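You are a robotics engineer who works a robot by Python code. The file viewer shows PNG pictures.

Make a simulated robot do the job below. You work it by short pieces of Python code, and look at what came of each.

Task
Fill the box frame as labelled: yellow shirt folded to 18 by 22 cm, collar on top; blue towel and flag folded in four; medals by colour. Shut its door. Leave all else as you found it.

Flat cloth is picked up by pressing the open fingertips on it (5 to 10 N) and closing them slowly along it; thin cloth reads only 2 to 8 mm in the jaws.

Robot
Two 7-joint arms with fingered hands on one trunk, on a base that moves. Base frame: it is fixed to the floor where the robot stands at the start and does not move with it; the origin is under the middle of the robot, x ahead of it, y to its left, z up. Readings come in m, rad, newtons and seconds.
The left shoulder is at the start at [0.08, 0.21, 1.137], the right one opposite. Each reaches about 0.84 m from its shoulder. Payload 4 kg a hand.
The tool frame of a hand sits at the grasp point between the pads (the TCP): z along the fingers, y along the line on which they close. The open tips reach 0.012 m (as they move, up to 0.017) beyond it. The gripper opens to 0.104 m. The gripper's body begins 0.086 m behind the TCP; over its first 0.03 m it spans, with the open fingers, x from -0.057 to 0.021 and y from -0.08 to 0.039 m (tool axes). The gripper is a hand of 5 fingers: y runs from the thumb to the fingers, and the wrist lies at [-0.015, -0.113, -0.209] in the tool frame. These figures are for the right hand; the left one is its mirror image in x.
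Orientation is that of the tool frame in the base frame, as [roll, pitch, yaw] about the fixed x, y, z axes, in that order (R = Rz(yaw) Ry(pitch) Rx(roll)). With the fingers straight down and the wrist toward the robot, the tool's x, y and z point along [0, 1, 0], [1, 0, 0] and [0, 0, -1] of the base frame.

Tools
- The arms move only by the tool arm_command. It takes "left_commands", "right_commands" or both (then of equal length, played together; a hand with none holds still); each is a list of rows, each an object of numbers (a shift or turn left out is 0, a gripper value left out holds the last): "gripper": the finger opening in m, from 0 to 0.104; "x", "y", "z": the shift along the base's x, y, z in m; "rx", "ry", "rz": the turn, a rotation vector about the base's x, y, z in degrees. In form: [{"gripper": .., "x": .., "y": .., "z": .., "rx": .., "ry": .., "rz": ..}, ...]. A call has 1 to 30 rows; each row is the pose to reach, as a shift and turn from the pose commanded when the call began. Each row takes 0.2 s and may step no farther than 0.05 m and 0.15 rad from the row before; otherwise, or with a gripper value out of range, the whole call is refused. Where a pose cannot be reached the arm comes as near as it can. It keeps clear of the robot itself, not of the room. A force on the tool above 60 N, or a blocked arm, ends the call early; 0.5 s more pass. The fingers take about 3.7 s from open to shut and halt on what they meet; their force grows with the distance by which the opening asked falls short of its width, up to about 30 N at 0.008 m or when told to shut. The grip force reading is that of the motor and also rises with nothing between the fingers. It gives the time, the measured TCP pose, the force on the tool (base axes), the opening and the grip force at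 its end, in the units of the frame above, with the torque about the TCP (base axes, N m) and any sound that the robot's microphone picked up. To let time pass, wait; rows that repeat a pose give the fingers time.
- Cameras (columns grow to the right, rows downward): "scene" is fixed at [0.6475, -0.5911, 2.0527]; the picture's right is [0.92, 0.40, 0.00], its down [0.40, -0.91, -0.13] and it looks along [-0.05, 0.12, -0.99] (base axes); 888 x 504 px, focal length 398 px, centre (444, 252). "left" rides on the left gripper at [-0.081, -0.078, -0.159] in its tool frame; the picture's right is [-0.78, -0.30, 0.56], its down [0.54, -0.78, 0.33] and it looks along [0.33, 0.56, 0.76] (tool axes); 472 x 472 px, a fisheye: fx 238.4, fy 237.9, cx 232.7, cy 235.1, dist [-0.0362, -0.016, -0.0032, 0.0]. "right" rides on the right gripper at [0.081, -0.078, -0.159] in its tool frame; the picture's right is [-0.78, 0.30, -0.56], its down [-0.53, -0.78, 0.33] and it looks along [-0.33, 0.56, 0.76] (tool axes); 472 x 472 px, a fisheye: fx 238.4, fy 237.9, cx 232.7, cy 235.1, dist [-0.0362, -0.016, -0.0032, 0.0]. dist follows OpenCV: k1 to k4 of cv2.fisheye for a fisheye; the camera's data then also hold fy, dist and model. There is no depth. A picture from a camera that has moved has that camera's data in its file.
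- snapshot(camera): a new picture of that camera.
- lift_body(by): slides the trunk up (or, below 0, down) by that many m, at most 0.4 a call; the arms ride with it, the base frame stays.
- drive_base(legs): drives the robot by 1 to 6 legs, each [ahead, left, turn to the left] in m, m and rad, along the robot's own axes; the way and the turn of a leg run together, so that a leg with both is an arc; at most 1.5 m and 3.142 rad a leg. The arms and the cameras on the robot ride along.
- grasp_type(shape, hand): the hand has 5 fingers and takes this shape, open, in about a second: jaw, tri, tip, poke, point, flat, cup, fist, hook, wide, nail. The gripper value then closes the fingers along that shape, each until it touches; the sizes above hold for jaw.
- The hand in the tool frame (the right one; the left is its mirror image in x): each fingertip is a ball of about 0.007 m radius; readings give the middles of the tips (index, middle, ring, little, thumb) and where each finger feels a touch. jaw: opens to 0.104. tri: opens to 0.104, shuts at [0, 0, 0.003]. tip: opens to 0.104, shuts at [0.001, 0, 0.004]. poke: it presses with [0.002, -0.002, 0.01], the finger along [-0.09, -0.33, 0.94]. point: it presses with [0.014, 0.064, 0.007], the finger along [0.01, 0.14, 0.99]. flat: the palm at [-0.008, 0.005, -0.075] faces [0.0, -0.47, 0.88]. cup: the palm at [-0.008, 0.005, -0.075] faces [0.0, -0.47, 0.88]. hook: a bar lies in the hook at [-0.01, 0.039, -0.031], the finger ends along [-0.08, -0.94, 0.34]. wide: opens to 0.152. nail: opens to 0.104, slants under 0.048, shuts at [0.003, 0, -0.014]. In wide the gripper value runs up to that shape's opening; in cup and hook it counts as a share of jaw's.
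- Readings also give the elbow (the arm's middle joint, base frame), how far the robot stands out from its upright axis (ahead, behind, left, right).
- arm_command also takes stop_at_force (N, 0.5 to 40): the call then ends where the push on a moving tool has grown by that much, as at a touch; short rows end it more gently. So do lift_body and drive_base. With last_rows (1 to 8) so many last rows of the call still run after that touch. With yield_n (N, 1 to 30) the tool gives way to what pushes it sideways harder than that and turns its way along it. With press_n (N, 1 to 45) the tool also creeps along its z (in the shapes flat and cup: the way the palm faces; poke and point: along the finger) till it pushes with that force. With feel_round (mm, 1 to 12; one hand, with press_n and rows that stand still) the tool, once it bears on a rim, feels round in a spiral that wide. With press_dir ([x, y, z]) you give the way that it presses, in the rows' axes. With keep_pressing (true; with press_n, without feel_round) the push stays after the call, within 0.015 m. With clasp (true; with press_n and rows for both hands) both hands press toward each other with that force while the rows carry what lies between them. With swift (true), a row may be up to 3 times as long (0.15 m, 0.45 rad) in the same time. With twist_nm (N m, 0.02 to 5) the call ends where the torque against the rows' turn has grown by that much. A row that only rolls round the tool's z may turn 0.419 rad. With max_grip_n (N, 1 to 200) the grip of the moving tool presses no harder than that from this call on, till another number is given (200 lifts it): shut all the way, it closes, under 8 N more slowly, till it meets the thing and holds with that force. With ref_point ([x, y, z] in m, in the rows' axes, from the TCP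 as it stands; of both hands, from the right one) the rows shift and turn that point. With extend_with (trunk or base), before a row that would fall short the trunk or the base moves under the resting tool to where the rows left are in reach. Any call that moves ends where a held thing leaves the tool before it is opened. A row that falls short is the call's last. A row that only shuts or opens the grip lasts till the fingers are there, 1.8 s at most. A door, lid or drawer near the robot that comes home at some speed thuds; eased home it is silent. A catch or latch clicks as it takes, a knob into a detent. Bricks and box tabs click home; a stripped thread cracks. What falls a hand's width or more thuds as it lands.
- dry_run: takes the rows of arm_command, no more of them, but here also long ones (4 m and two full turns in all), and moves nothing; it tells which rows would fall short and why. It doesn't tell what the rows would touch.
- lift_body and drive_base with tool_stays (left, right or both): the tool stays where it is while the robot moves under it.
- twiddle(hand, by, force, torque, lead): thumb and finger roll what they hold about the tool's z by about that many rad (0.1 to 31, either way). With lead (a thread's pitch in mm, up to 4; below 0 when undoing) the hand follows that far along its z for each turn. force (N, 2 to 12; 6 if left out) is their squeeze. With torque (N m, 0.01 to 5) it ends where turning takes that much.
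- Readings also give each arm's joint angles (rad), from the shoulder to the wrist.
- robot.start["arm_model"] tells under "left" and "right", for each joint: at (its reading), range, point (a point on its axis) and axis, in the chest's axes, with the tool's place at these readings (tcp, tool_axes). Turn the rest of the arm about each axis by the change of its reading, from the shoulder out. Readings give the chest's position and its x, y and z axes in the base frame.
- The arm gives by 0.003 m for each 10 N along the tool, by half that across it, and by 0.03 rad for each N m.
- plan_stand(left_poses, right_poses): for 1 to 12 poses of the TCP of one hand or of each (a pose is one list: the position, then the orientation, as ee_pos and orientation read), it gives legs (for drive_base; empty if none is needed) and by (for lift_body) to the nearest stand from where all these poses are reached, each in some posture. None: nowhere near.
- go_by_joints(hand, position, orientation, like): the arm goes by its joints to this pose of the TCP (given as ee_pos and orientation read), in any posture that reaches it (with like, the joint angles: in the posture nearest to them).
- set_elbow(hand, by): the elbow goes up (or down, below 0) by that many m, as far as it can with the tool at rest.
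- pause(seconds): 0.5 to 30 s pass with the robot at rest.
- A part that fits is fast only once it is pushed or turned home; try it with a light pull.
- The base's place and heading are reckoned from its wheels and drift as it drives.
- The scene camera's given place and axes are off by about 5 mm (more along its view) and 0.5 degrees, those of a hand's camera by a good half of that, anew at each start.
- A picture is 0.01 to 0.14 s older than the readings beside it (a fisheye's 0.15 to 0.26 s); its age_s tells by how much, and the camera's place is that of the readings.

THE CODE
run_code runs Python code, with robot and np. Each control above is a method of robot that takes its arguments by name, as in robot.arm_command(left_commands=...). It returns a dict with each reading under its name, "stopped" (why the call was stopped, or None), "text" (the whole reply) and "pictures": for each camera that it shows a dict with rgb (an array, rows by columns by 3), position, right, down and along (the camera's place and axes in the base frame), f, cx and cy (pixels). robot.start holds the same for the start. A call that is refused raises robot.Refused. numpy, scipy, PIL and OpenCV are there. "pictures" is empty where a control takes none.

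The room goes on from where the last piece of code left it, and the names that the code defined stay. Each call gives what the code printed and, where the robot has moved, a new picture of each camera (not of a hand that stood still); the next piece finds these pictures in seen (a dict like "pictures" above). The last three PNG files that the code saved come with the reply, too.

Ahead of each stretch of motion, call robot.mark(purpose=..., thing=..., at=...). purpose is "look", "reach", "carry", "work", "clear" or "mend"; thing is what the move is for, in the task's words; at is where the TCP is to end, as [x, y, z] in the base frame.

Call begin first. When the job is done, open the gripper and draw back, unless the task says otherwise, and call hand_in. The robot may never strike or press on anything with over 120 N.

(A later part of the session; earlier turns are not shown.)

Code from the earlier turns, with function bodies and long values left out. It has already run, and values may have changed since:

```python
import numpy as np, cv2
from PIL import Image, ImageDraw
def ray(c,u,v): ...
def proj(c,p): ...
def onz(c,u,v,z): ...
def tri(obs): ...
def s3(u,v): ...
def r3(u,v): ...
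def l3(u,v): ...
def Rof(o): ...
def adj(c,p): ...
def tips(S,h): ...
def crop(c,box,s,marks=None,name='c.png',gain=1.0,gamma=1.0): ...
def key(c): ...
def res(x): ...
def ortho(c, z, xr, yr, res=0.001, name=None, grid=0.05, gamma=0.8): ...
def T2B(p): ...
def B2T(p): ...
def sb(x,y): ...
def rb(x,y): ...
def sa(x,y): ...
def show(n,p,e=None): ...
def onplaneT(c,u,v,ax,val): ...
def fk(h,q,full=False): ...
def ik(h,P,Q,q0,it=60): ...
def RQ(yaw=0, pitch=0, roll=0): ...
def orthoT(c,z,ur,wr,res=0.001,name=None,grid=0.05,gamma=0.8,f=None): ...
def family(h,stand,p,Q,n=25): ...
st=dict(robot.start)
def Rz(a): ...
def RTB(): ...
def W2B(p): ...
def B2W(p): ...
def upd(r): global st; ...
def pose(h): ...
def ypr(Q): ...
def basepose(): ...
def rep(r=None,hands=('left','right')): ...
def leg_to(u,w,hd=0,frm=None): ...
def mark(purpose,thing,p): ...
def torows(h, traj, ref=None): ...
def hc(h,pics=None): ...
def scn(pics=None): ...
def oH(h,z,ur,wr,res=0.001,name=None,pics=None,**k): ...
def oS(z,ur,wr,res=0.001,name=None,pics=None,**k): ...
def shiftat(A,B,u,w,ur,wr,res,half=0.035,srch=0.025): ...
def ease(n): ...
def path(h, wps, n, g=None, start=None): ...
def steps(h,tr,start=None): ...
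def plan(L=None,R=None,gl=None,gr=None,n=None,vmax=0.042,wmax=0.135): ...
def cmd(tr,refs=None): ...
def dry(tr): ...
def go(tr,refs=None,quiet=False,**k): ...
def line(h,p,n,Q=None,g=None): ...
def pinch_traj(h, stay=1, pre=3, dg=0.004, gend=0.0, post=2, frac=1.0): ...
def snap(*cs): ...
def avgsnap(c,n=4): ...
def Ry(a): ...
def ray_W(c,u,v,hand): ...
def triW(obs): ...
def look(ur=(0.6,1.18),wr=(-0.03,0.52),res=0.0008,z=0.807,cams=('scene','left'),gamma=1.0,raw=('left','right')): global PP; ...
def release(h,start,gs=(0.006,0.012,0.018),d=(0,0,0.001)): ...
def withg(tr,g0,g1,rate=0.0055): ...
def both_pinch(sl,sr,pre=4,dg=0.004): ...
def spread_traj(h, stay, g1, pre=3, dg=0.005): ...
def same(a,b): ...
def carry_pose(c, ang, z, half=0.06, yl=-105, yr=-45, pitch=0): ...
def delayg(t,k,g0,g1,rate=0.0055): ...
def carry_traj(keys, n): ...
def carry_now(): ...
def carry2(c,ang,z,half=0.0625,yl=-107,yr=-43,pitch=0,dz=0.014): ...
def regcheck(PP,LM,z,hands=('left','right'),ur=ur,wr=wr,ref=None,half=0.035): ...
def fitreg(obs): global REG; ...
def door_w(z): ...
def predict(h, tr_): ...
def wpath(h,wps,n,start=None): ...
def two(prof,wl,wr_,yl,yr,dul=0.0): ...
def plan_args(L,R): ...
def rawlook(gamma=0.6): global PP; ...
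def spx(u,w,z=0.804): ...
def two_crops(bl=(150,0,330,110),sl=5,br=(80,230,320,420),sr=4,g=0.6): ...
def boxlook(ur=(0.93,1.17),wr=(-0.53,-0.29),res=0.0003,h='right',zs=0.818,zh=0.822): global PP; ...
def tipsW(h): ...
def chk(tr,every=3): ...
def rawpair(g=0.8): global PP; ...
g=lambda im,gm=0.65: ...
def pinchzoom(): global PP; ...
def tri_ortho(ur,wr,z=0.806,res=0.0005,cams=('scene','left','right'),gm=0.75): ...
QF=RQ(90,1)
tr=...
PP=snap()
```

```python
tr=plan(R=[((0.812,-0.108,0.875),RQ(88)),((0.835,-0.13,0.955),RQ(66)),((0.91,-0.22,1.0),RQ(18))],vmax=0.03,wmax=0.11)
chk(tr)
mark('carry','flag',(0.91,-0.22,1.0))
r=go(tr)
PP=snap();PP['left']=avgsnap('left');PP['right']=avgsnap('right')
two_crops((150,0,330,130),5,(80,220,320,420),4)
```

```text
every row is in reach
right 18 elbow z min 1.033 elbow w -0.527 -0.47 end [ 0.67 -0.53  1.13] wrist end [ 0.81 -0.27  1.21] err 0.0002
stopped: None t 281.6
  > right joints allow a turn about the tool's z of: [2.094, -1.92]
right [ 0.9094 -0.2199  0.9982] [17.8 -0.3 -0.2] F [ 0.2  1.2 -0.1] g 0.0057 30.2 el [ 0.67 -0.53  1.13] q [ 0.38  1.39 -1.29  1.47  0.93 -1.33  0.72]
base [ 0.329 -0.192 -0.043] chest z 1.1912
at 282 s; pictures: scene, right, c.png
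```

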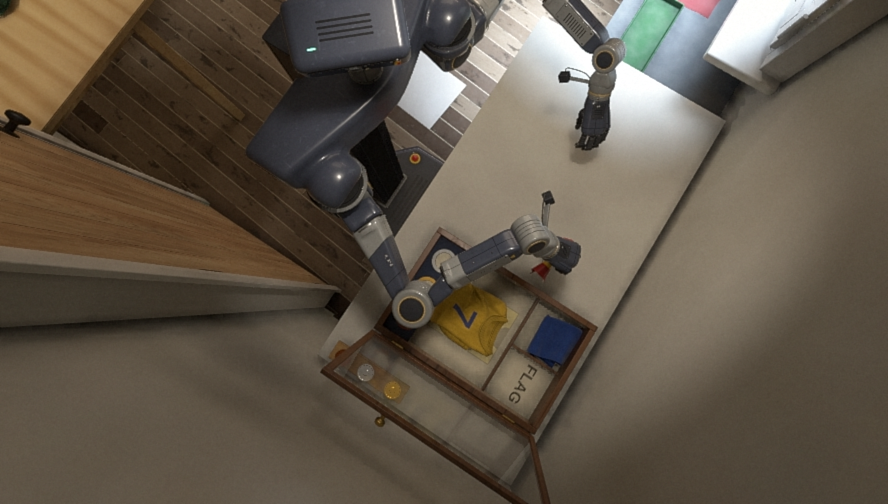

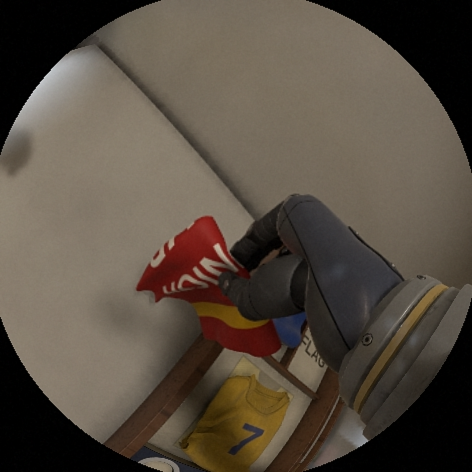

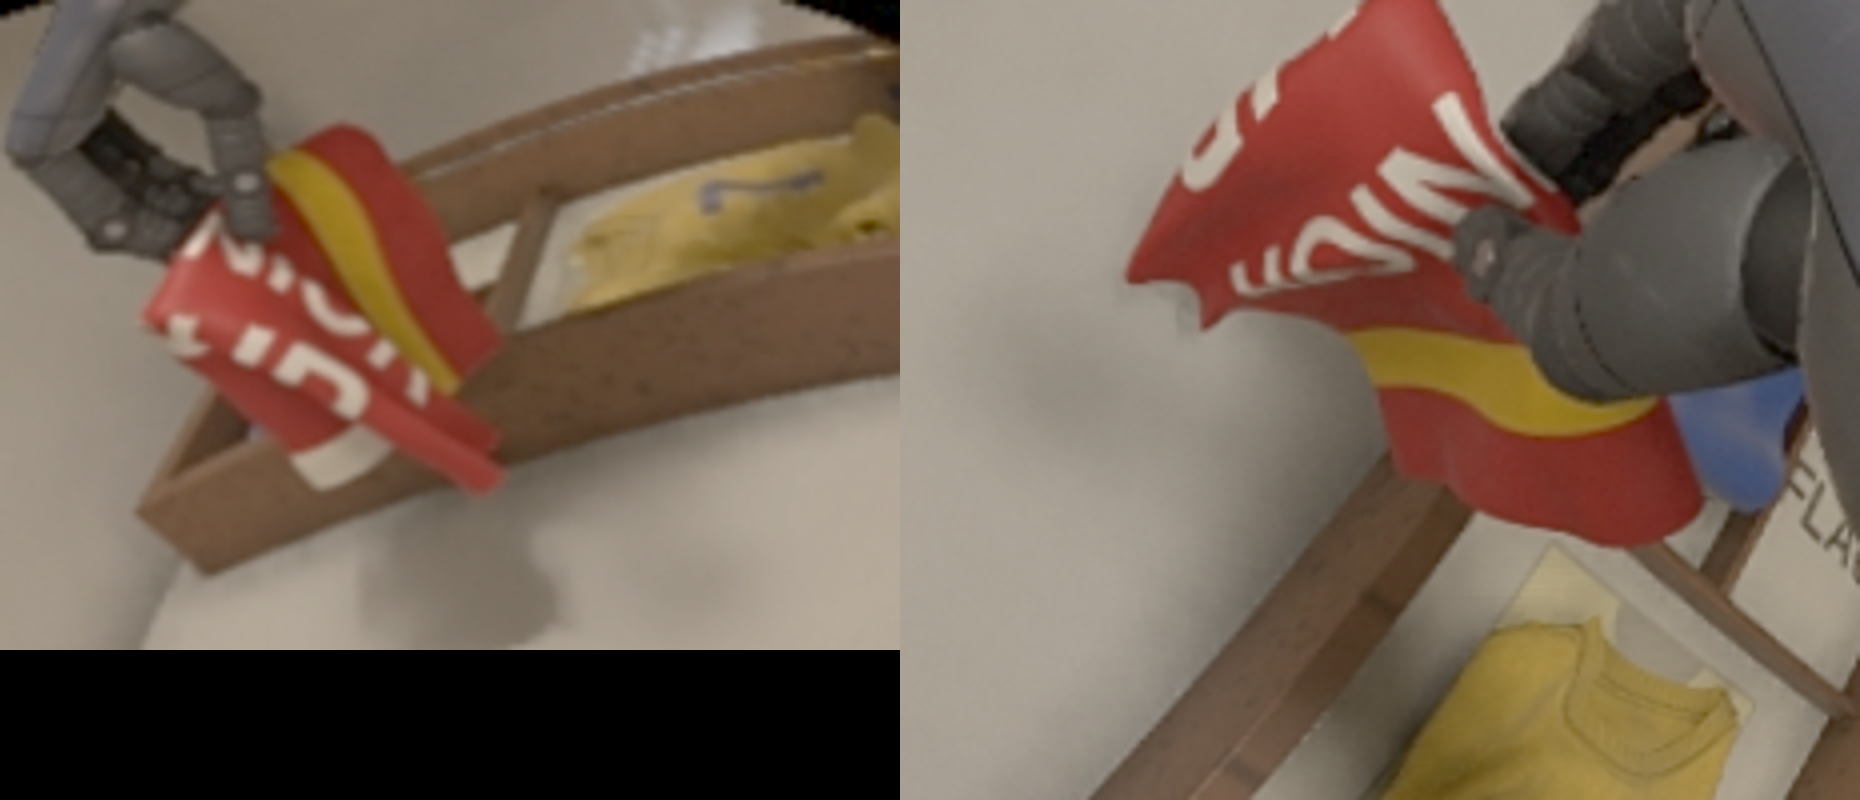

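```python
cl=hc('left',PP);cr=hc('right',PP);p,Q=pose('right')
for nm,a,b in [('thumb left',(249.5,96.5),(137,289)),('thumb right',(249.5,67.5),(204.5,337.5)),('stripe low',(240.5,77),(192,303)),('fold left',(177.5,61.5),(208,216)),('fold right',(219,25),(274,353))]:
    P_,e=triW([(cl,*a),(cr,*b)]);print(nm,P_.round(3),((P_-p)@Q).round(3),e)
for nm,(x,y) in {'finger left':(315,488),'finger left2':(390,455)}.items():
    o,d=ray_W(cl,150+x/5-.5,y/5-.5,True);print(nm,[(((o+d*t)-p)@Q).round(3) for t in (0.38,0.40,0.42,0.44)])
# reach test
w_=-0.567
wps=[((0.98,-0.38,1.0),Ry(15)@RQ(6)),((1.06,-0.53,0.985),Ry(35)@RQ(0)),((1.115,w_,0.95),Ry(45)@RQ(0))]
tr=plan(R=wps,vmax=0.035);chk(tr)
for x in predict('right',tr['right'])[::2]: print(x[0].round(2),x[1].round(2),x[3].round(2))
```

```text
thumb left [ 0.882 -0.181  0.874] [ 0.046 -0.014  0.125] [0.0002, 0.0002]
thumb right [ 0.896 -0.284  0.882] [-0.057 -0.031  0.117] [0.0001, 0.0001]
stripe low [ 0.911 -0.242  0.889] [-0.021 -0.005  0.11 ] [0.0055, 0.0055]
fold left [ 0.934 -0.171  1.004] [ 0.039  0.039 -0.006] [0.0, 0.0]
fold right [ 0.891 -0.297  1.002] [-0.067 -0.041 -0.003] [0.0001, 0.0001]
finger left [array([0.089, 0.023, 0.068]), array([0.072, 0.029, 0.076]), array([0.055, 0.036, 0.084]), array([0.037, 0.042, 0.092])]
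finger left2 [array([ 0.084, -0.001,  0.074]), array([0.066, 0.004, 0.082]), array([0.049, 0.009, 0.09 ]), array([0.031, 0.014, 0.099])]
every row is in reach
right 17 elbow z min 1.055 elbow w -0.626 -0.534 end [ 0.59 -0.6   1.06] wrist end [ 0.89 -0.58  1.02] err 0.0001
[ 0.67 -0.53  1.13] [ 0.81 -0.28  1.21] [ 0.41  1.38 -1.3   1.47  0.91 -1.31  0.71]
[ 0.65 -0.56  1.12] [ 0.81 -0.31  1.2 ] [ 0.5   1.36 -1.3   1.51  0.87 -1.27  0.7 ]
[ 0.63 -0.58  1.11] [ 0.81 -0.35  1.19] [ 0.61  1.32 -1.31  1.53  0.8  -1.19  0.68]
[ 0.61 -0.6   1.1 ] [ 0.82 -0.4   1.18] [ 0.72  1.29 -1.31  1.51  0.73 -1.08  0.66]
[ 0.58 -0.62  1.09] [ 0.82 -0.45  1.15] [ 0.83  1.23 -1.31  1.46  0.66 -0.89  0.6 ]
[ 0.56 -0.63  1.07] [ 0.83 -0.51  1.12] [ 0.91  1.17 -1.31  1.35  0.62 -0.66  0.53]
[ 0.56 -0.62  1.06] [ 0.85 -0.55  1.09] [ 0.9   1.13 -1.29  1.19  0.59 -0.44  0.49]
[ 0.57 -0.61  1.05] [ 0.87 -0.57  1.05] [ 0.84  1.11 -1.29  0.97  0.6  -0.18  0.45]
[ 0.59 -0.6   1.06] [ 0.89 -0.58  1.02] [ 0.75  1.12 -1.32  0.76  0.63  0.03  0.45]
at 282 s; pictures: scene
```

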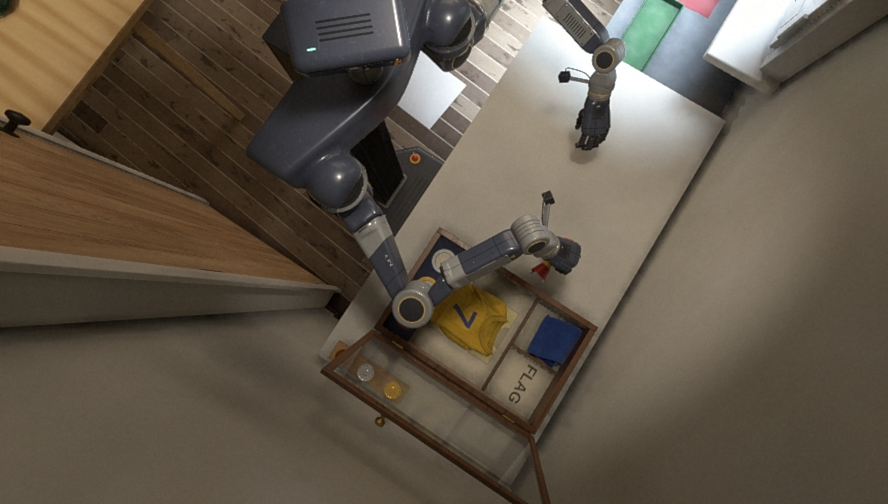

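```python
def door_dist(P_,ang=None):
    # distance of a point to the door panel (hinge along u), ang = opening in degrees
    a=np.radians(99.65 if ang is None else ang);e=np.array([0,np.cos(a),np.sin(a)]);h0=np.array([0,-0.665,0.872])
    d=P_-h0;s=np.clip(d@e,0,0.365);u=np.clip(P_[0],0.598,1.145)
    return np.linalg.norm(P_-(h0+s*e+[u,0,0]))
def rim_dist(P_):
    u=np.clip(P_[0],0.598,1.145);w=np.clip(P_[1],-0.658,-0.312);return np.linalg.norm(P_-[u,w,min(P_[2],0.867)])
def armclear(h,t,ang=None,show=2):
    P_=predict(h,t);rows=[]
    for (E,Wr,e,q),(p,Q,_) in zip(P_,t):
        pts=[E+(Wr-E)*s for s in np.linspace(0,1,9)];rad=[0.06,0.055,0.045,0.045,0.045,0.045,0.045,0.05,0.055]
        rows.append((min(door_dist(x,ang)-r_ for x,r_ in zip(pts,rad)),min(rim_dist(x)-r_ for x,r_ in zip(pts,rad)),E,Wr,q,e))
    for x in rows[::show]+[rows[-1]]: print('door %.3f rim %.3f'%x[:2],x[2].round(2),x[3].round(2),x[4].round(2),'%.4f'%x[5])
    return rows
w_=-0.56;y_=10
wps1=[((0.99,-0.37,1.005),Ry(15)@RQ(12)),((1.075,-0.51,0.995),Ry(30)@RQ(y_)),((1.12,w_,0.955),Ry(40)@RQ(y_))]
t1=plan(R=wps1,vmax=0.035)['right']
wps2=[((1.112,w_,0.93),Ry(40)@RQ(y_)),((1.08,w_,0.90),Ry(38)@RQ(y_)),((1.045,w_,0.868),Ry(34)@RQ(y_)),((1.012,w_,0.842),Ry(28)@RQ(y_))]
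t2=wpath('right',wps2,12,start=t1[-1][:2])
_=armclear('right',t1+t2)
```

```text
door 0.112 rim 0.202 [ 0.67 -0.53  1.13] [ 0.81 -0.28  1.21] [ 0.41  1.38 -1.29  1.47  0.92 -1.31  0.7 ] 0.0000
door 0.089 rim 0.197 [ 0.65 -0.56  1.12] [ 0.81 -0.31  1.2 ] [ 0.5   1.36 -1.3   1.49  0.88 -1.25  0.65] 0.0000
door 0.064 rim 0.189 [ 0.63 -0.58  1.12] [ 0.82 -0.36  1.19] [ 0.61  1.33 -1.3   1.48  0.84 -1.14  0.59] 0.0000
door 0.042 rim 0.179 [ 0.61 -0.6   1.11] [ 0.83 -0.41  1.18] [ 0.71  1.3  -1.29  1.44  0.8  -1.    0.51] 0.0000
door 0.028 rim 0.168 [ 0.59 -0.61  1.1 ] [ 0.85 -0.47  1.16] [ 0.79  1.26 -1.28  1.33  0.82 -0.8   0.35] 0.0000
door 0.024 rim 0.162 [ 0.58 -0.62  1.09] [ 0.87 -0.52  1.13] [ 0.82  1.24 -1.27  1.17  0.92 -0.6   0.17] 0.0001
door 0.027 rim 0.158 [ 0.59 -0.61  1.08] [ 0.88 -0.56  1.1 ] [ 0.8   1.22 -1.28  0.98  1.11 -0.39 -0.09] 0.0002
door 0.041 rim 0.139 [ 0.6  -0.6   1.07] [ 0.9  -0.59  1.06] [ 0.74  1.17 -1.21  0.77  1.6  -0.24 -0.69] 0.0000
door 0.042 rim 0.115 [ 0.6  -0.58  1.05] [ 0.9  -0.59  1.04] [ 0.68  1.1  -1.03  0.68  1.79 -0.27 -1.06] 0.0000
door 0.039 rim 0.095 [ 0.59 -0.57  1.03] [ 0.89 -0.59  1.02] [ 0.69  1.04 -1.    0.69  1.81 -0.27 -1.14] 0.0000
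door 0.036 rim 0.079 [ 0.57 -0.58  1.02] [ 0.87 -0.59  1.  ] [ 0.77  1.   -1.1   0.79  1.74 -0.24 -1.03] 0.0000
door 0.034 rim 0.066 [ 0.55 -0.6   1.02] [ 0.85 -0.59  0.99] [ 0.87  0.98 -1.23  0.88  1.63 -0.22 -0.86] 0.0000
door 0.029 rim 0.057 [ 0.53 -0.61  1.02] [ 0.83 -0.59  0.98] [ 0.95  0.98 -1.36  0.96  1.49 -0.22 -0.65] 0.0001
door 0.028 rim 0.054 [ 0.52 -0.62  1.02] [ 0.82 -0.59  0.98] [ 1.    0.98 -1.42  1.01  1.36 -0.25 -0.48] 0.0000
door 0.028 rim 0.053 [ 0.52 -0.62  1.02] [ 0.82 -0.59  0.98] [ 1.01  0.98 -1.43  1.02  1.32 -0.26 -0.44] 0.0002
at 282 s; pictures: none, as the robot has not moved
```

```python
w_=-0.56;y_=10
wps1=[((0.985,-0.36,1.01),Ry(13)@RQ(13)),((1.06,-0.50,1.005),Ry(26)@RQ(y_)),((1.095,-0.555,0.98),Ry(32)@RQ(y_)),((1.112,w_,0.942),Ry(33)@RQ(y_))]
tr=plan(R=wps1,vmax=0.03);chk(tr);_=armclear('right',tr['right'],show=4)
mark('carry','flag',(1.112,w_,0.942))
r=go(tr)
PP=snap();PP['left']=avgsnap('left');PP['right']=avgsnap('right')
two_crops((150,0,290,100),6,(80,200,320,430),4)
crop(PP['scene'],(470,320,620,470),6,None,'s.png',gamma=0.7)
```

```text
every row is in reach
right 20 elbow z min 1.063 elbow w -0.618 -0.532 end [ 0.61 -0.58  1.06] wrist end [ 0.91 -0.59  1.06] err 0.0001
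door 0.114 rim 0.203 [ 0.67 -0.53  1.13] [ 0.81 -0.28  1.21] [ 0.41  1.38 -1.29  1.46  0.92 -1.31  0.7 ] 0.0000
door 0.077 rim 0.196 [ 0.65 -0.57  1.12] [ 0.82 -0.34  1.2 ] [ 0.55  1.36 -1.29  1.47  0.88 -1.2   0.61] 0.0000
door 0.040 rim 0.181 [ 0.61 -0.6   1.11] [ 0.84 -0.42  1.18] [ 0.72  1.31 -1.27  1.4   0.84 -0.99  0.44] 0.0000
door 0.024 rim 0.167 [ 0.59 -0.62  1.09] [ 0.86 -0.52  1.15] [ 0.82  1.26 -1.25  1.19  0.94 -0.69  0.16] 0.0000
door 0.032 rim 0.153 [ 0.59 -0.61  1.08] [ 0.89 -0.59  1.1 ] [ 0.78  1.21 -1.19  0.86  1.32 -0.42 -0.38] 0.0001
door 0.046 rim 0.136 [ 0.61 -0.58  1.06] [ 0.91 -0.59  1.06] [ 0.68  1.16 -1.1   0.67  1.53 -0.36 -0.71] 0.0000
stopped: None t 287.0
  > right joints allow a turn about the tool's z of: [0.0, 0.0]
right [ 1.1126 -0.5605  0.9413] [11.9 32.6 -6.2] F [ 1.8 -2.4  0.2] g 0.0057 29.4 el [ 0.6  -0.59  1.06] q [ 0.69  1.15 -1.09  0.7   1.5  -0.36 -0.69]
base [ 0.329 -0.192 -0.043] chest z 1.1911
at 287 s; pictures: scene, right, c.png, s.png
```

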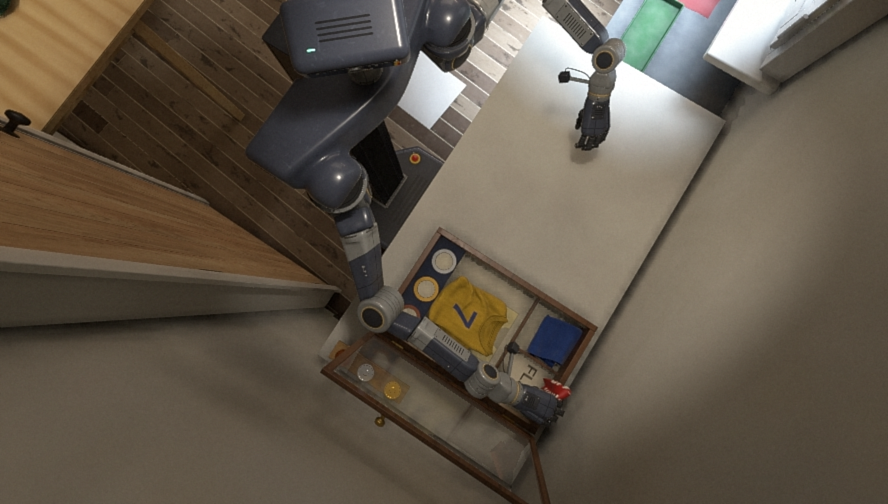

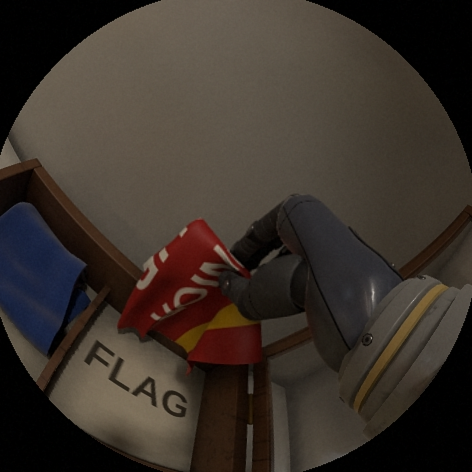

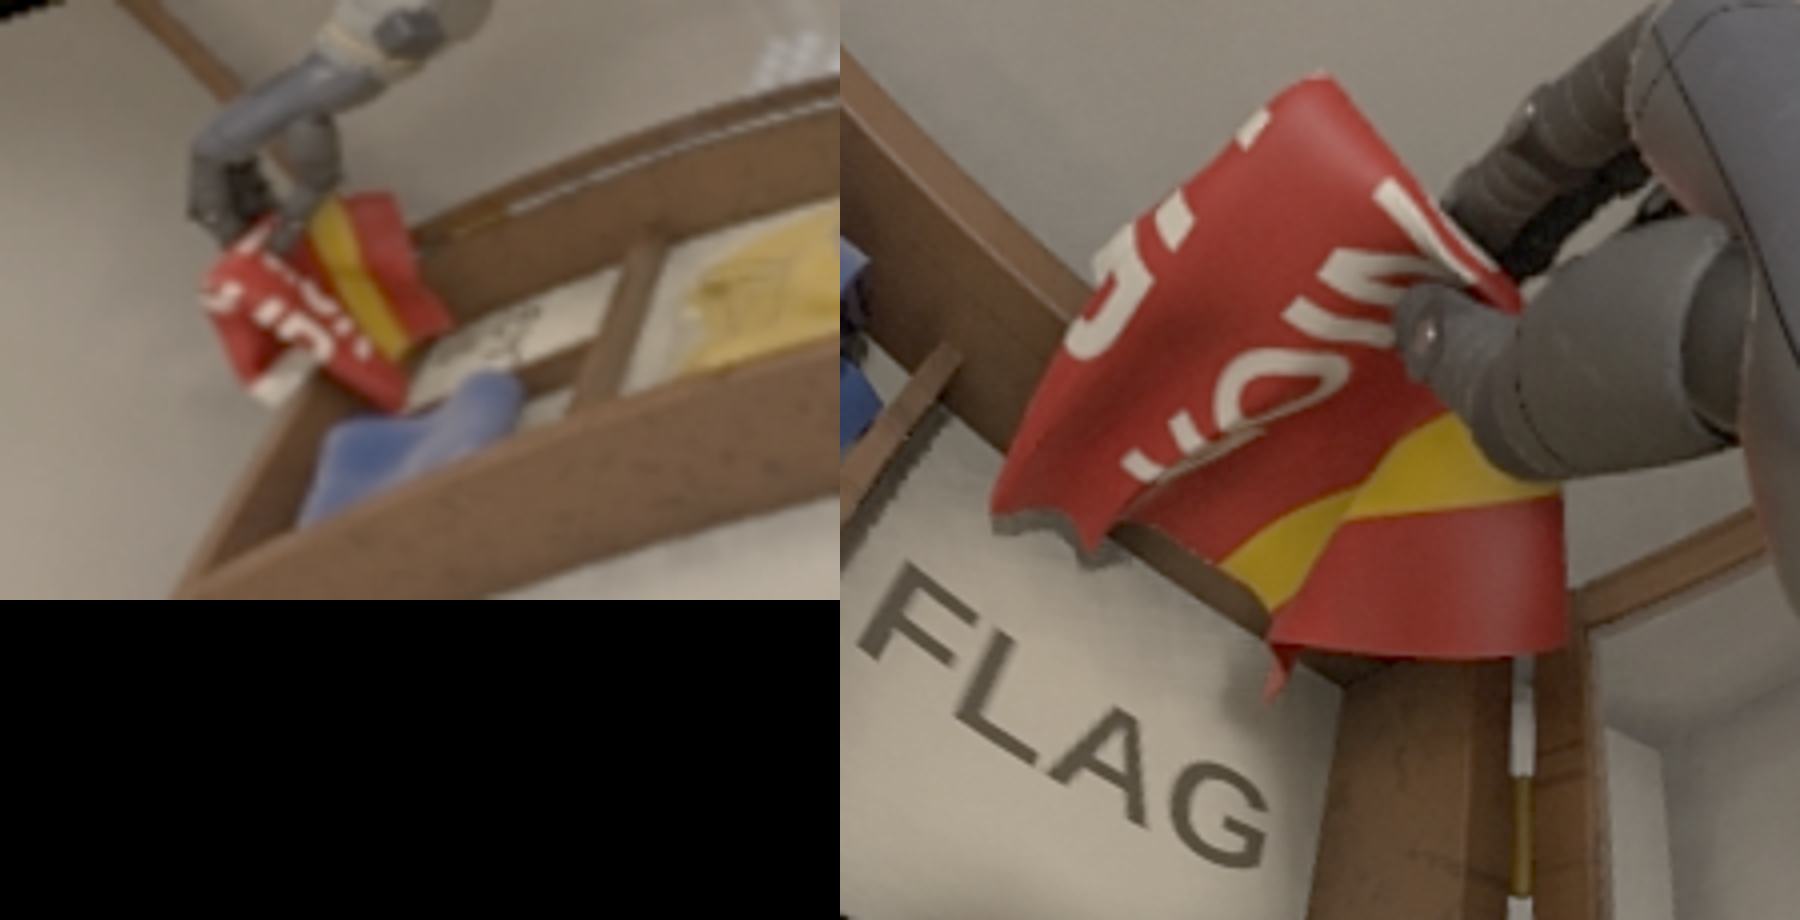

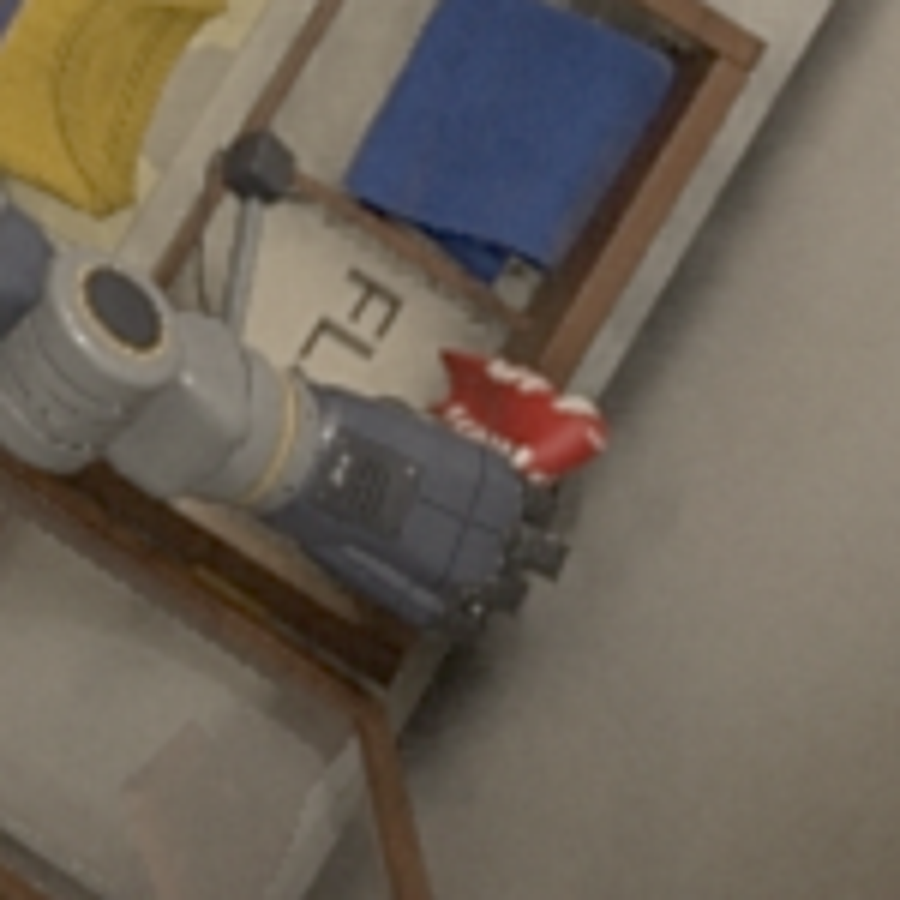

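```python
cl=hc('left',PP);cr=hc('right',PP)
print(triW([(cl,224.8,54.5),(cr,186.5,375.2)]),triW([(cl,216.5,68),(cr,118,328)]))
y_=10
wps2=[((1.099,-0.559,0.927),Ry(32)@RQ(y_)),((1.07,-0.556,0.899),Ry(31)@RQ(y_)),((1.04,-0.555,0.871),Ry(29)@RQ(y_)),((1.018,-0.556,0.849),Ry(27)@RQ(y_)),((1.009,-0.557,0.838),Ry(26)@RQ(y_))]
tr=plan(R=wps2,vmax=0.014);chk(tr);rows=armclear('right',tr['right'],show=4)
assert min(x[0] for x in rows)>0.012 and min(x[1] for x in rows)>0.02
mark('carry','flag',(1.009,-0.557,0.838))
r=go(tr)
boxlook((0.93,1.17),(-0.69,-0.45))
two_crops((170,0,310,100),6,(80,130,320,380),4)
```

```text
(array([ 1.0989, -0.6156,  0.82  ]), [0.0013, 0.0013]) (array([ 1.106 , -0.5227,  0.8164]), [0.0035, 0.0035])
every row is in reach
right 14 elbow z min 1.004 elbow w -0.605 -0.584 end [ 0.52 -0.6   1.  ] wrist end [ 0.82 -0.59  0.98] err 0.0002
door 0.044 rim 0.131 [ 0.6  -0.58  1.06] [ 0.9  -0.6   1.05] [ 0.69  1.14 -1.09  0.69  1.51 -0.36 -0.71] 0.0001
door 0.039 rim 0.108 [ 0.58 -0.6   1.04] [ 0.88 -0.59  1.03] [ 0.78  1.07 -1.17  0.83  1.38 -0.34 -0.56] 0.0000
door 0.033 rim 0.080 [ 0.54 -0.6   1.02] [ 0.84 -0.59  1.  ] [ 0.9   0.98 -1.24  0.97  1.24 -0.34 -0.45] 0.0000
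door 0.036 rim 0.059 [ 0.52 -0.6   1.01] [ 0.82 -0.59  0.98] [ 0.98  0.92 -1.28  1.03  1.19 -0.37 -0.43] 0.0001
door 0.035 rim 0.056 [ 0.52 -0.6   1.  ] [ 0.82 -0.59  0.98] [ 0.99  0.91 -1.29  1.03  1.18 -0.37 -0.44] 0.0000
stopped: None t 290.9
  > right joints allow a turn about the tool's z of: [0.0, 0.0]
right [ 1.0087 -0.5567  0.8376] [11.3 25.4 -4.7] F [ 1.4  0.1 -0.6] g 0.0057 29.6 el [ 0.52 -0.61  1.  ] q [ 1.    0.92 -1.31  1.05  1.18 -0.37 -0.41]
base [ 0.329 -0.192 -0.043] chest z 1.1908
at 291 s; pictures: scene, right, o.png, c.png
```

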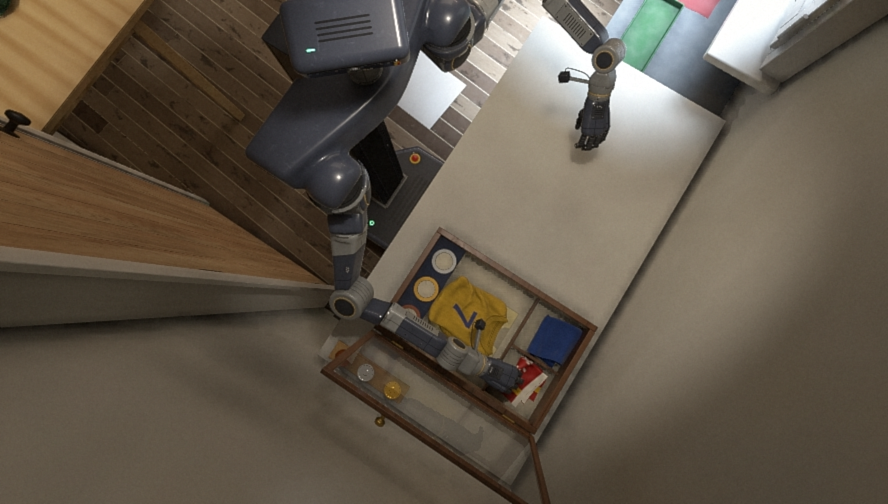

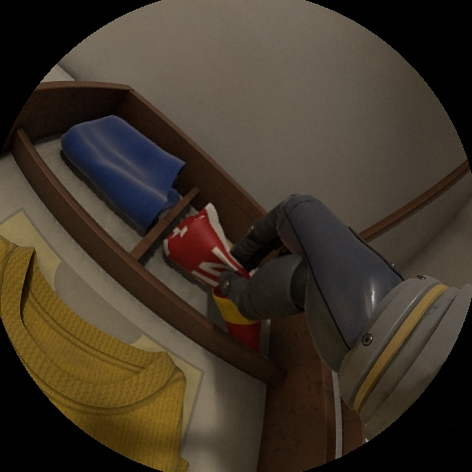

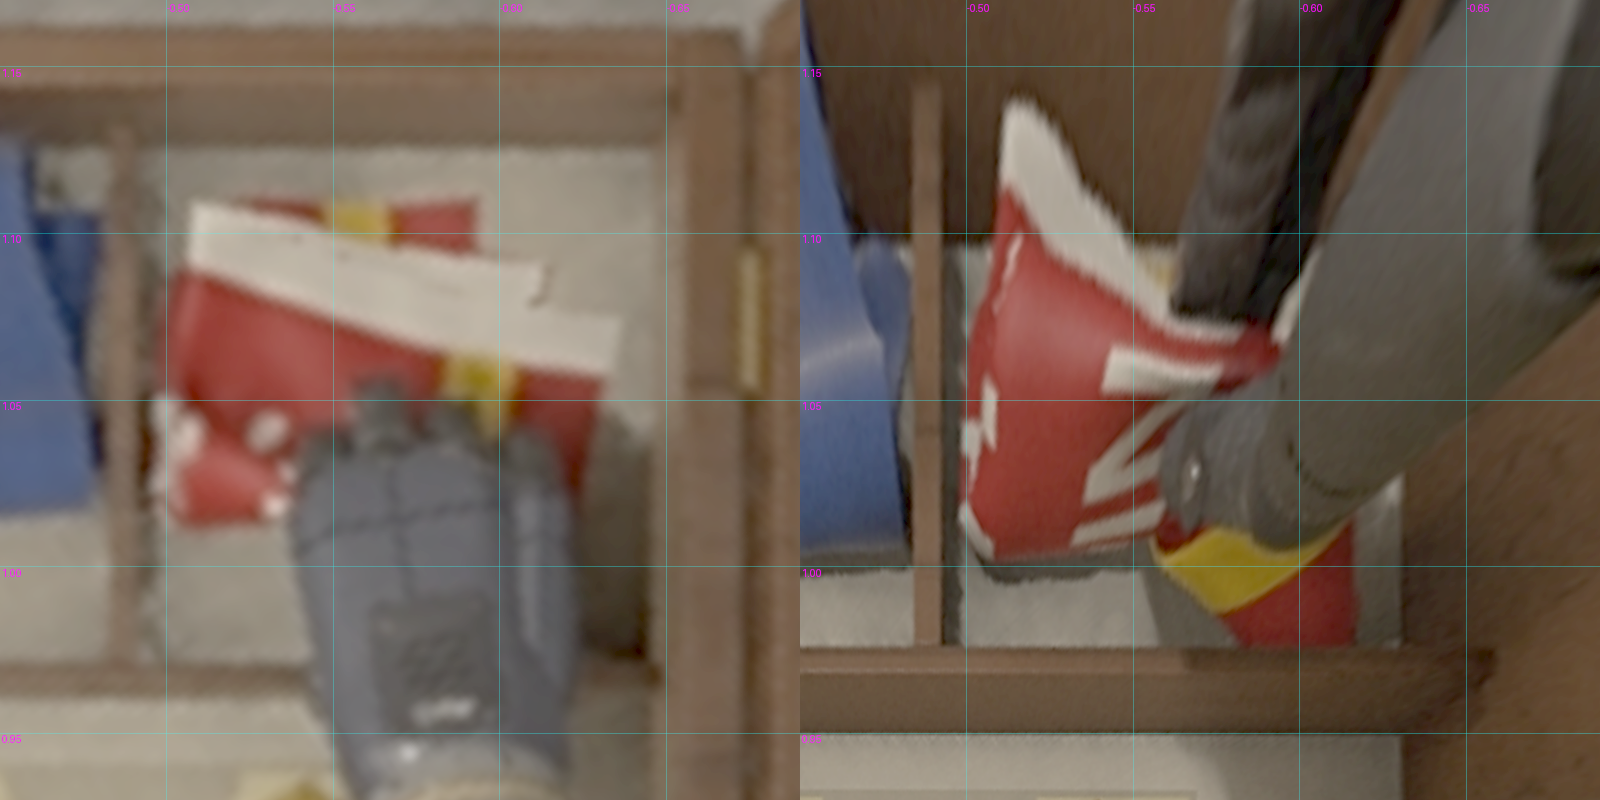

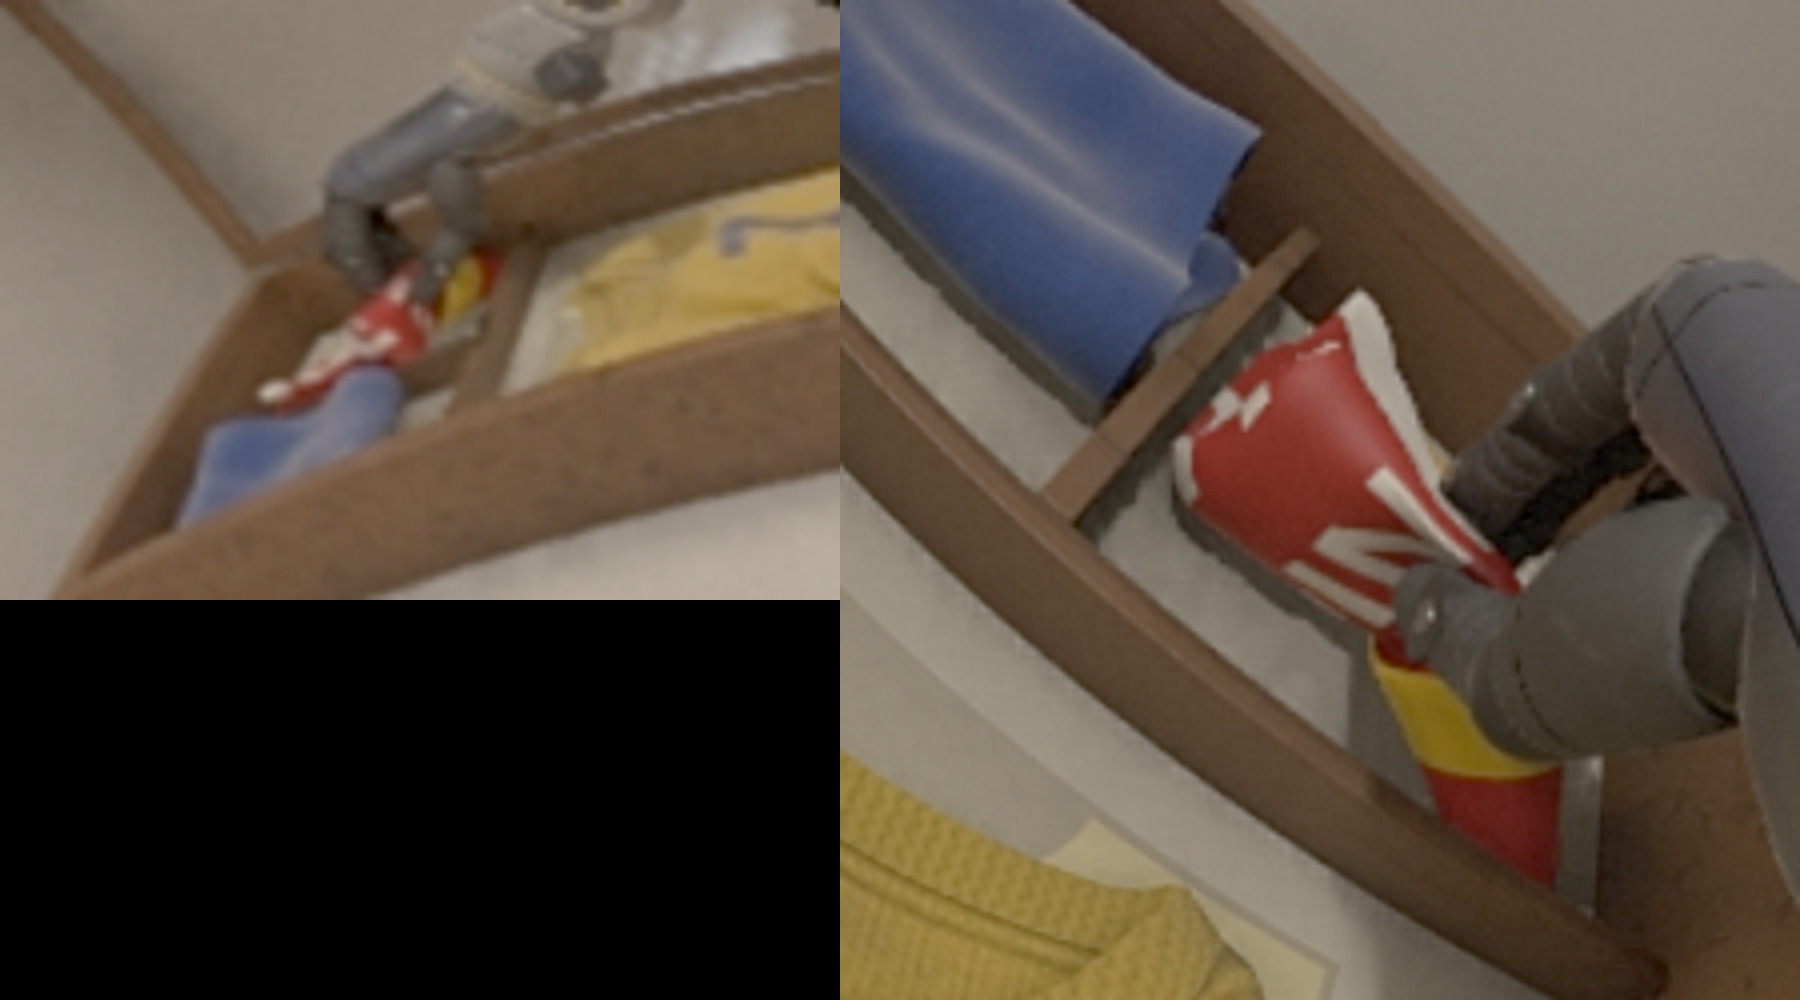

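```python
p,Q=pose('right')
t=[(p+np.array([-0.002,0,0.0012])*(i+1),Ry(26-3*(i+1))@RQ(10),g) for i,g in enumerate((0.011,0.0165,0.022,0.027))]
t+=[(a,b,0.03) for a,b,_ in wpath('right',[((0.995,-0.555,0.875),Ry(13)@RQ(7)),((0.975,-0.545,0.93),Ry(10)@RQ(2))],6,start=t[-1][:2])]
tr={'right':t};chk(tr);rows=armclear('right',t,show=3)
assert min(x[0] for x in rows)>0.008 and min(x[1] for x in rows)>0.02
mark('clear','flag',(0.975,-0.545,0.93))
r=go(tr)
boxlook((0.93,1.17),(-0.69,-0.45))
two_crops((170,0,310,100),6,(80,130,320,380),4)
```

```text
every row is in reach
right 10 elbow z min 1.012 elbow w -0.638 -0.609 end [ 0.54 -0.64  1.07] wrist end [ 0.83 -0.56  1.12] err 0.0000
door 0.033 rim 0.067 [ 0.53 -0.61  1.01] [ 0.82 -0.59  0.99] [ 0.98  0.95 -1.3   1.03  1.15 -0.42 -0.36] 0.0000
door 0.026 rim 0.097 [ 0.54 -0.61  1.03] [ 0.84 -0.59  1.02] [ 0.92  1.04 -1.3   1.    1.14 -0.61 -0.25] 0.0000
door 0.020 rim 0.132 [ 0.54 -0.63  1.05] [ 0.84 -0.58  1.07] [ 0.96  1.1  -1.3   1.14  1.01 -0.74  0.  ] 0.0000
door 0.018 rim 0.149 [ 0.54 -0.64  1.07] [ 0.83 -0.56  1.12] [ 0.99  1.16 -1.28  1.28  0.94 -0.9   0.2 ] 0.0000
door 0.018 rim 0.149 [ 0.54 -0.64  1.07] [ 0.83 -0.56  1.12] [ 0.99  1.16 -1.28  1.28  0.94 -0.9   0.2 ] 0.0000
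stopped: None t 293.3
  > right joints allow a turn about the tool's z of: [2.269, -1.396]
right [ 0.975  -0.5448  0.9308] [ 2.3 10.3 -0.9] F [ 1.2 -0.7 -0.9] g 0.0312 0.0 el [ 0.54 -0.64  1.06] q [ 0.99  1.15 -1.27  1.3   0.91 -0.91  0.2 ]
base [ 0.329 -0.192 -0.043] chest z 1.191
at 293 s; pictures: scene, right, o.png, c.png
```

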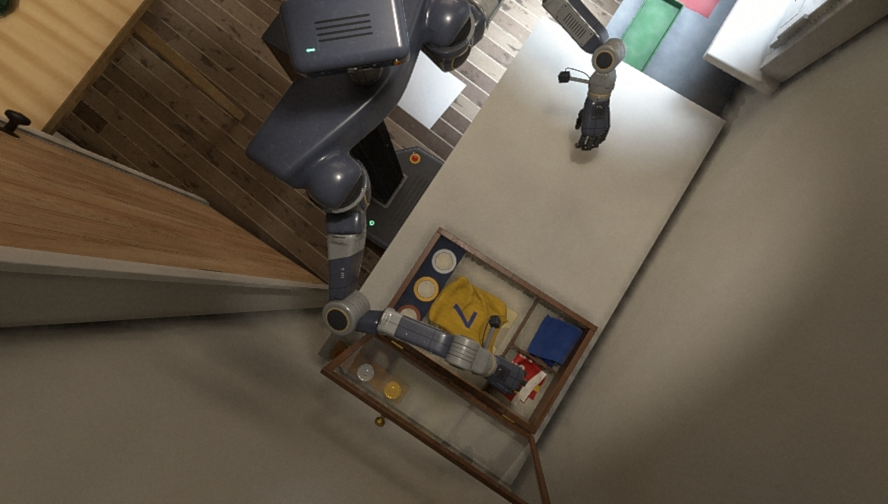

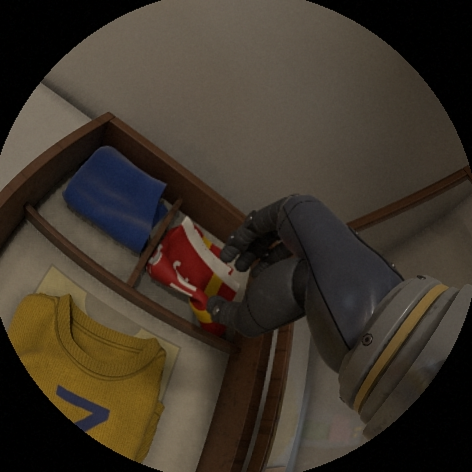

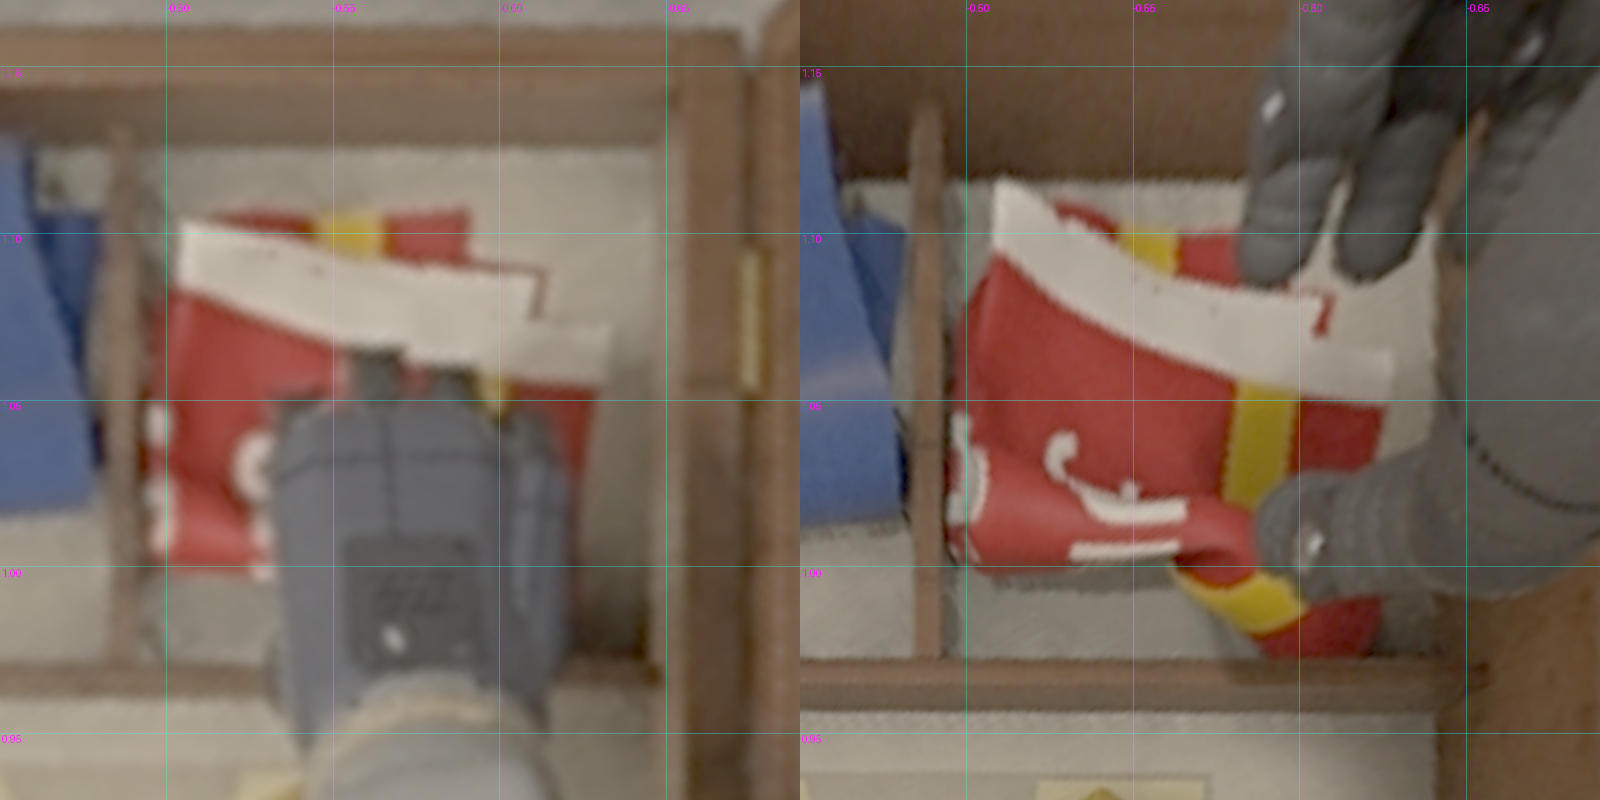

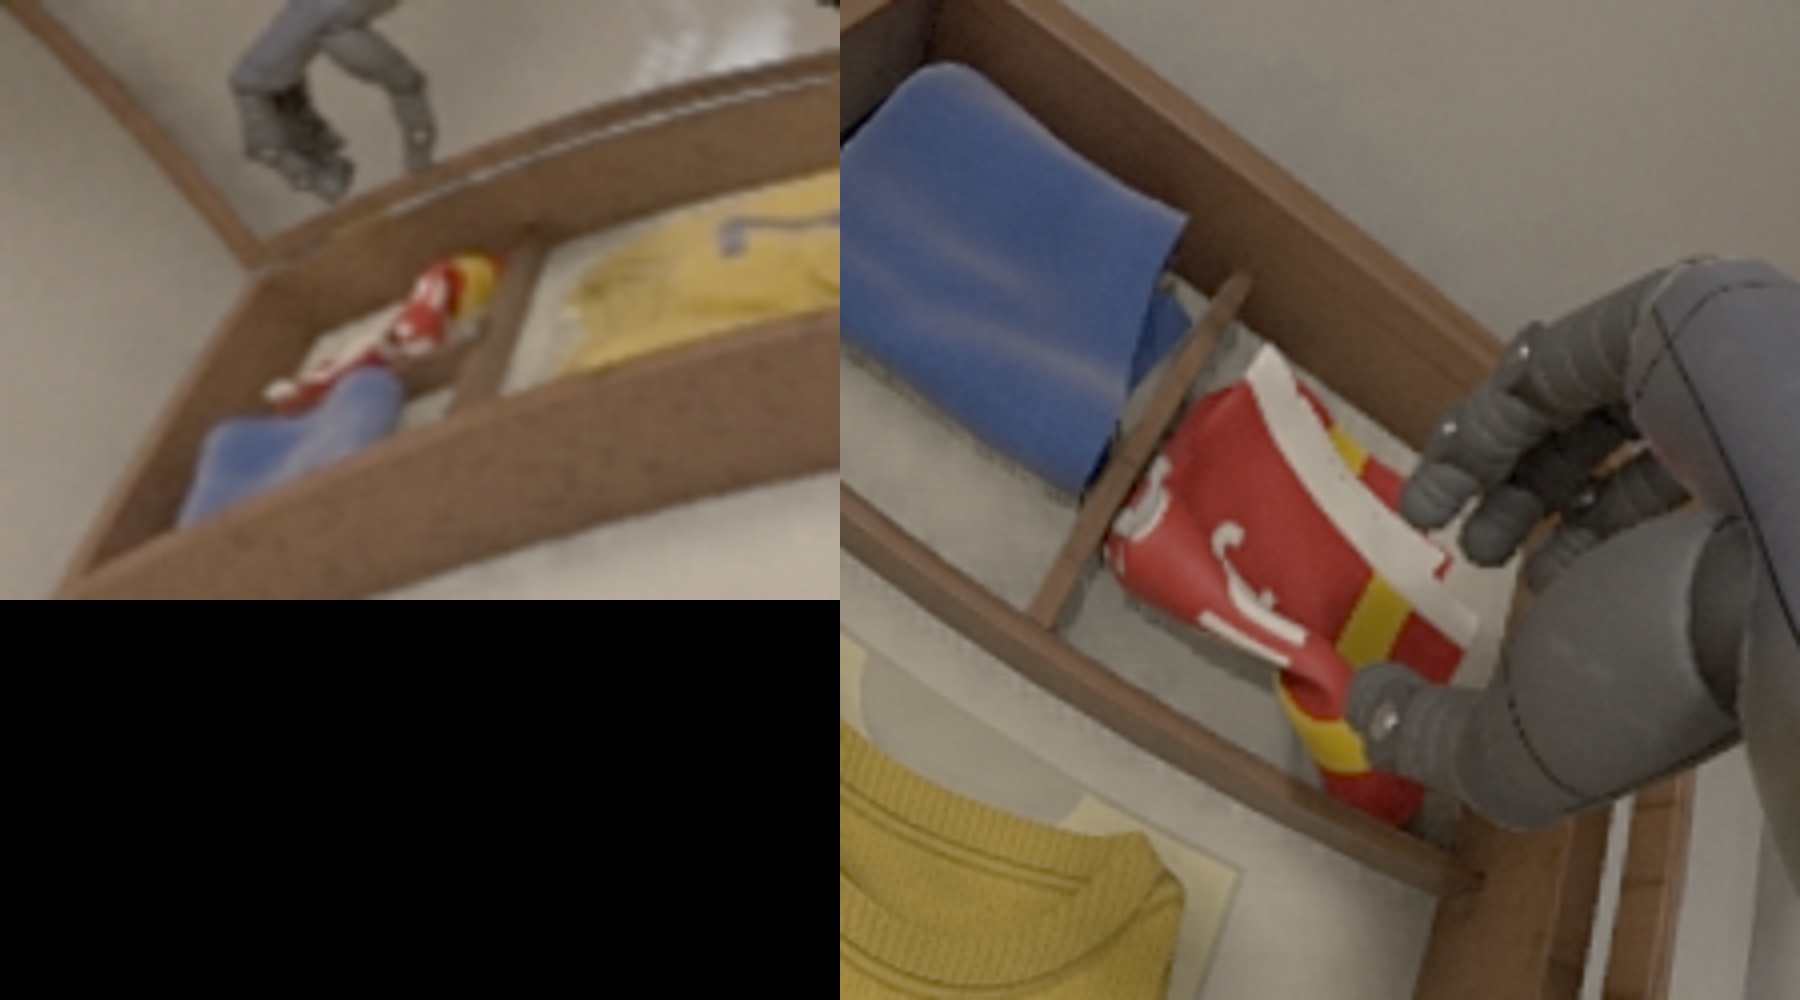

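```python
PP['left']=avgsnap('left',5);PP['right']=avgsnap('right',5)
cl=hc('left',PP);cr=hc('right',PP)
a=crop(PP['left'],(195,25,275,85),12,None,None,gamma=0.6);b=crop(PP['right'],(135,205,255,345),7,None,None,gamma=0.6)
im=Image.new('RGB',(a.width+b.width,max(a.height,b.height)));im.paste(a,(0,0));im.paste(b,(a.width,0));im.save('c.png')
for nm,a_,b_ in [('crest',(243,43.5),(205,292)),('U top',(241,46),(195,289)),('white corner',(214,64.5),(186,216.5)),('stripe top',(248,42.5),(212,313))]:
    print(nm,triW([(cl,*a_),(cr,*b_)]))
```

```text
crest (array([ 0.9978, -0.5663,  0.8514]), [0.0048, 0.0048])
U top (array([ 1.0006, -0.5546,  0.8478]), [0.001, 0.001])
white corner (array([ 1.0961, -0.5062,  0.8404]), [0.0008, 0.0008])
stripe top (array([ 0.9879, -0.5896,  0.8391]), [0.0019, 0.0019])
at 293 s; pictures: c.png
```

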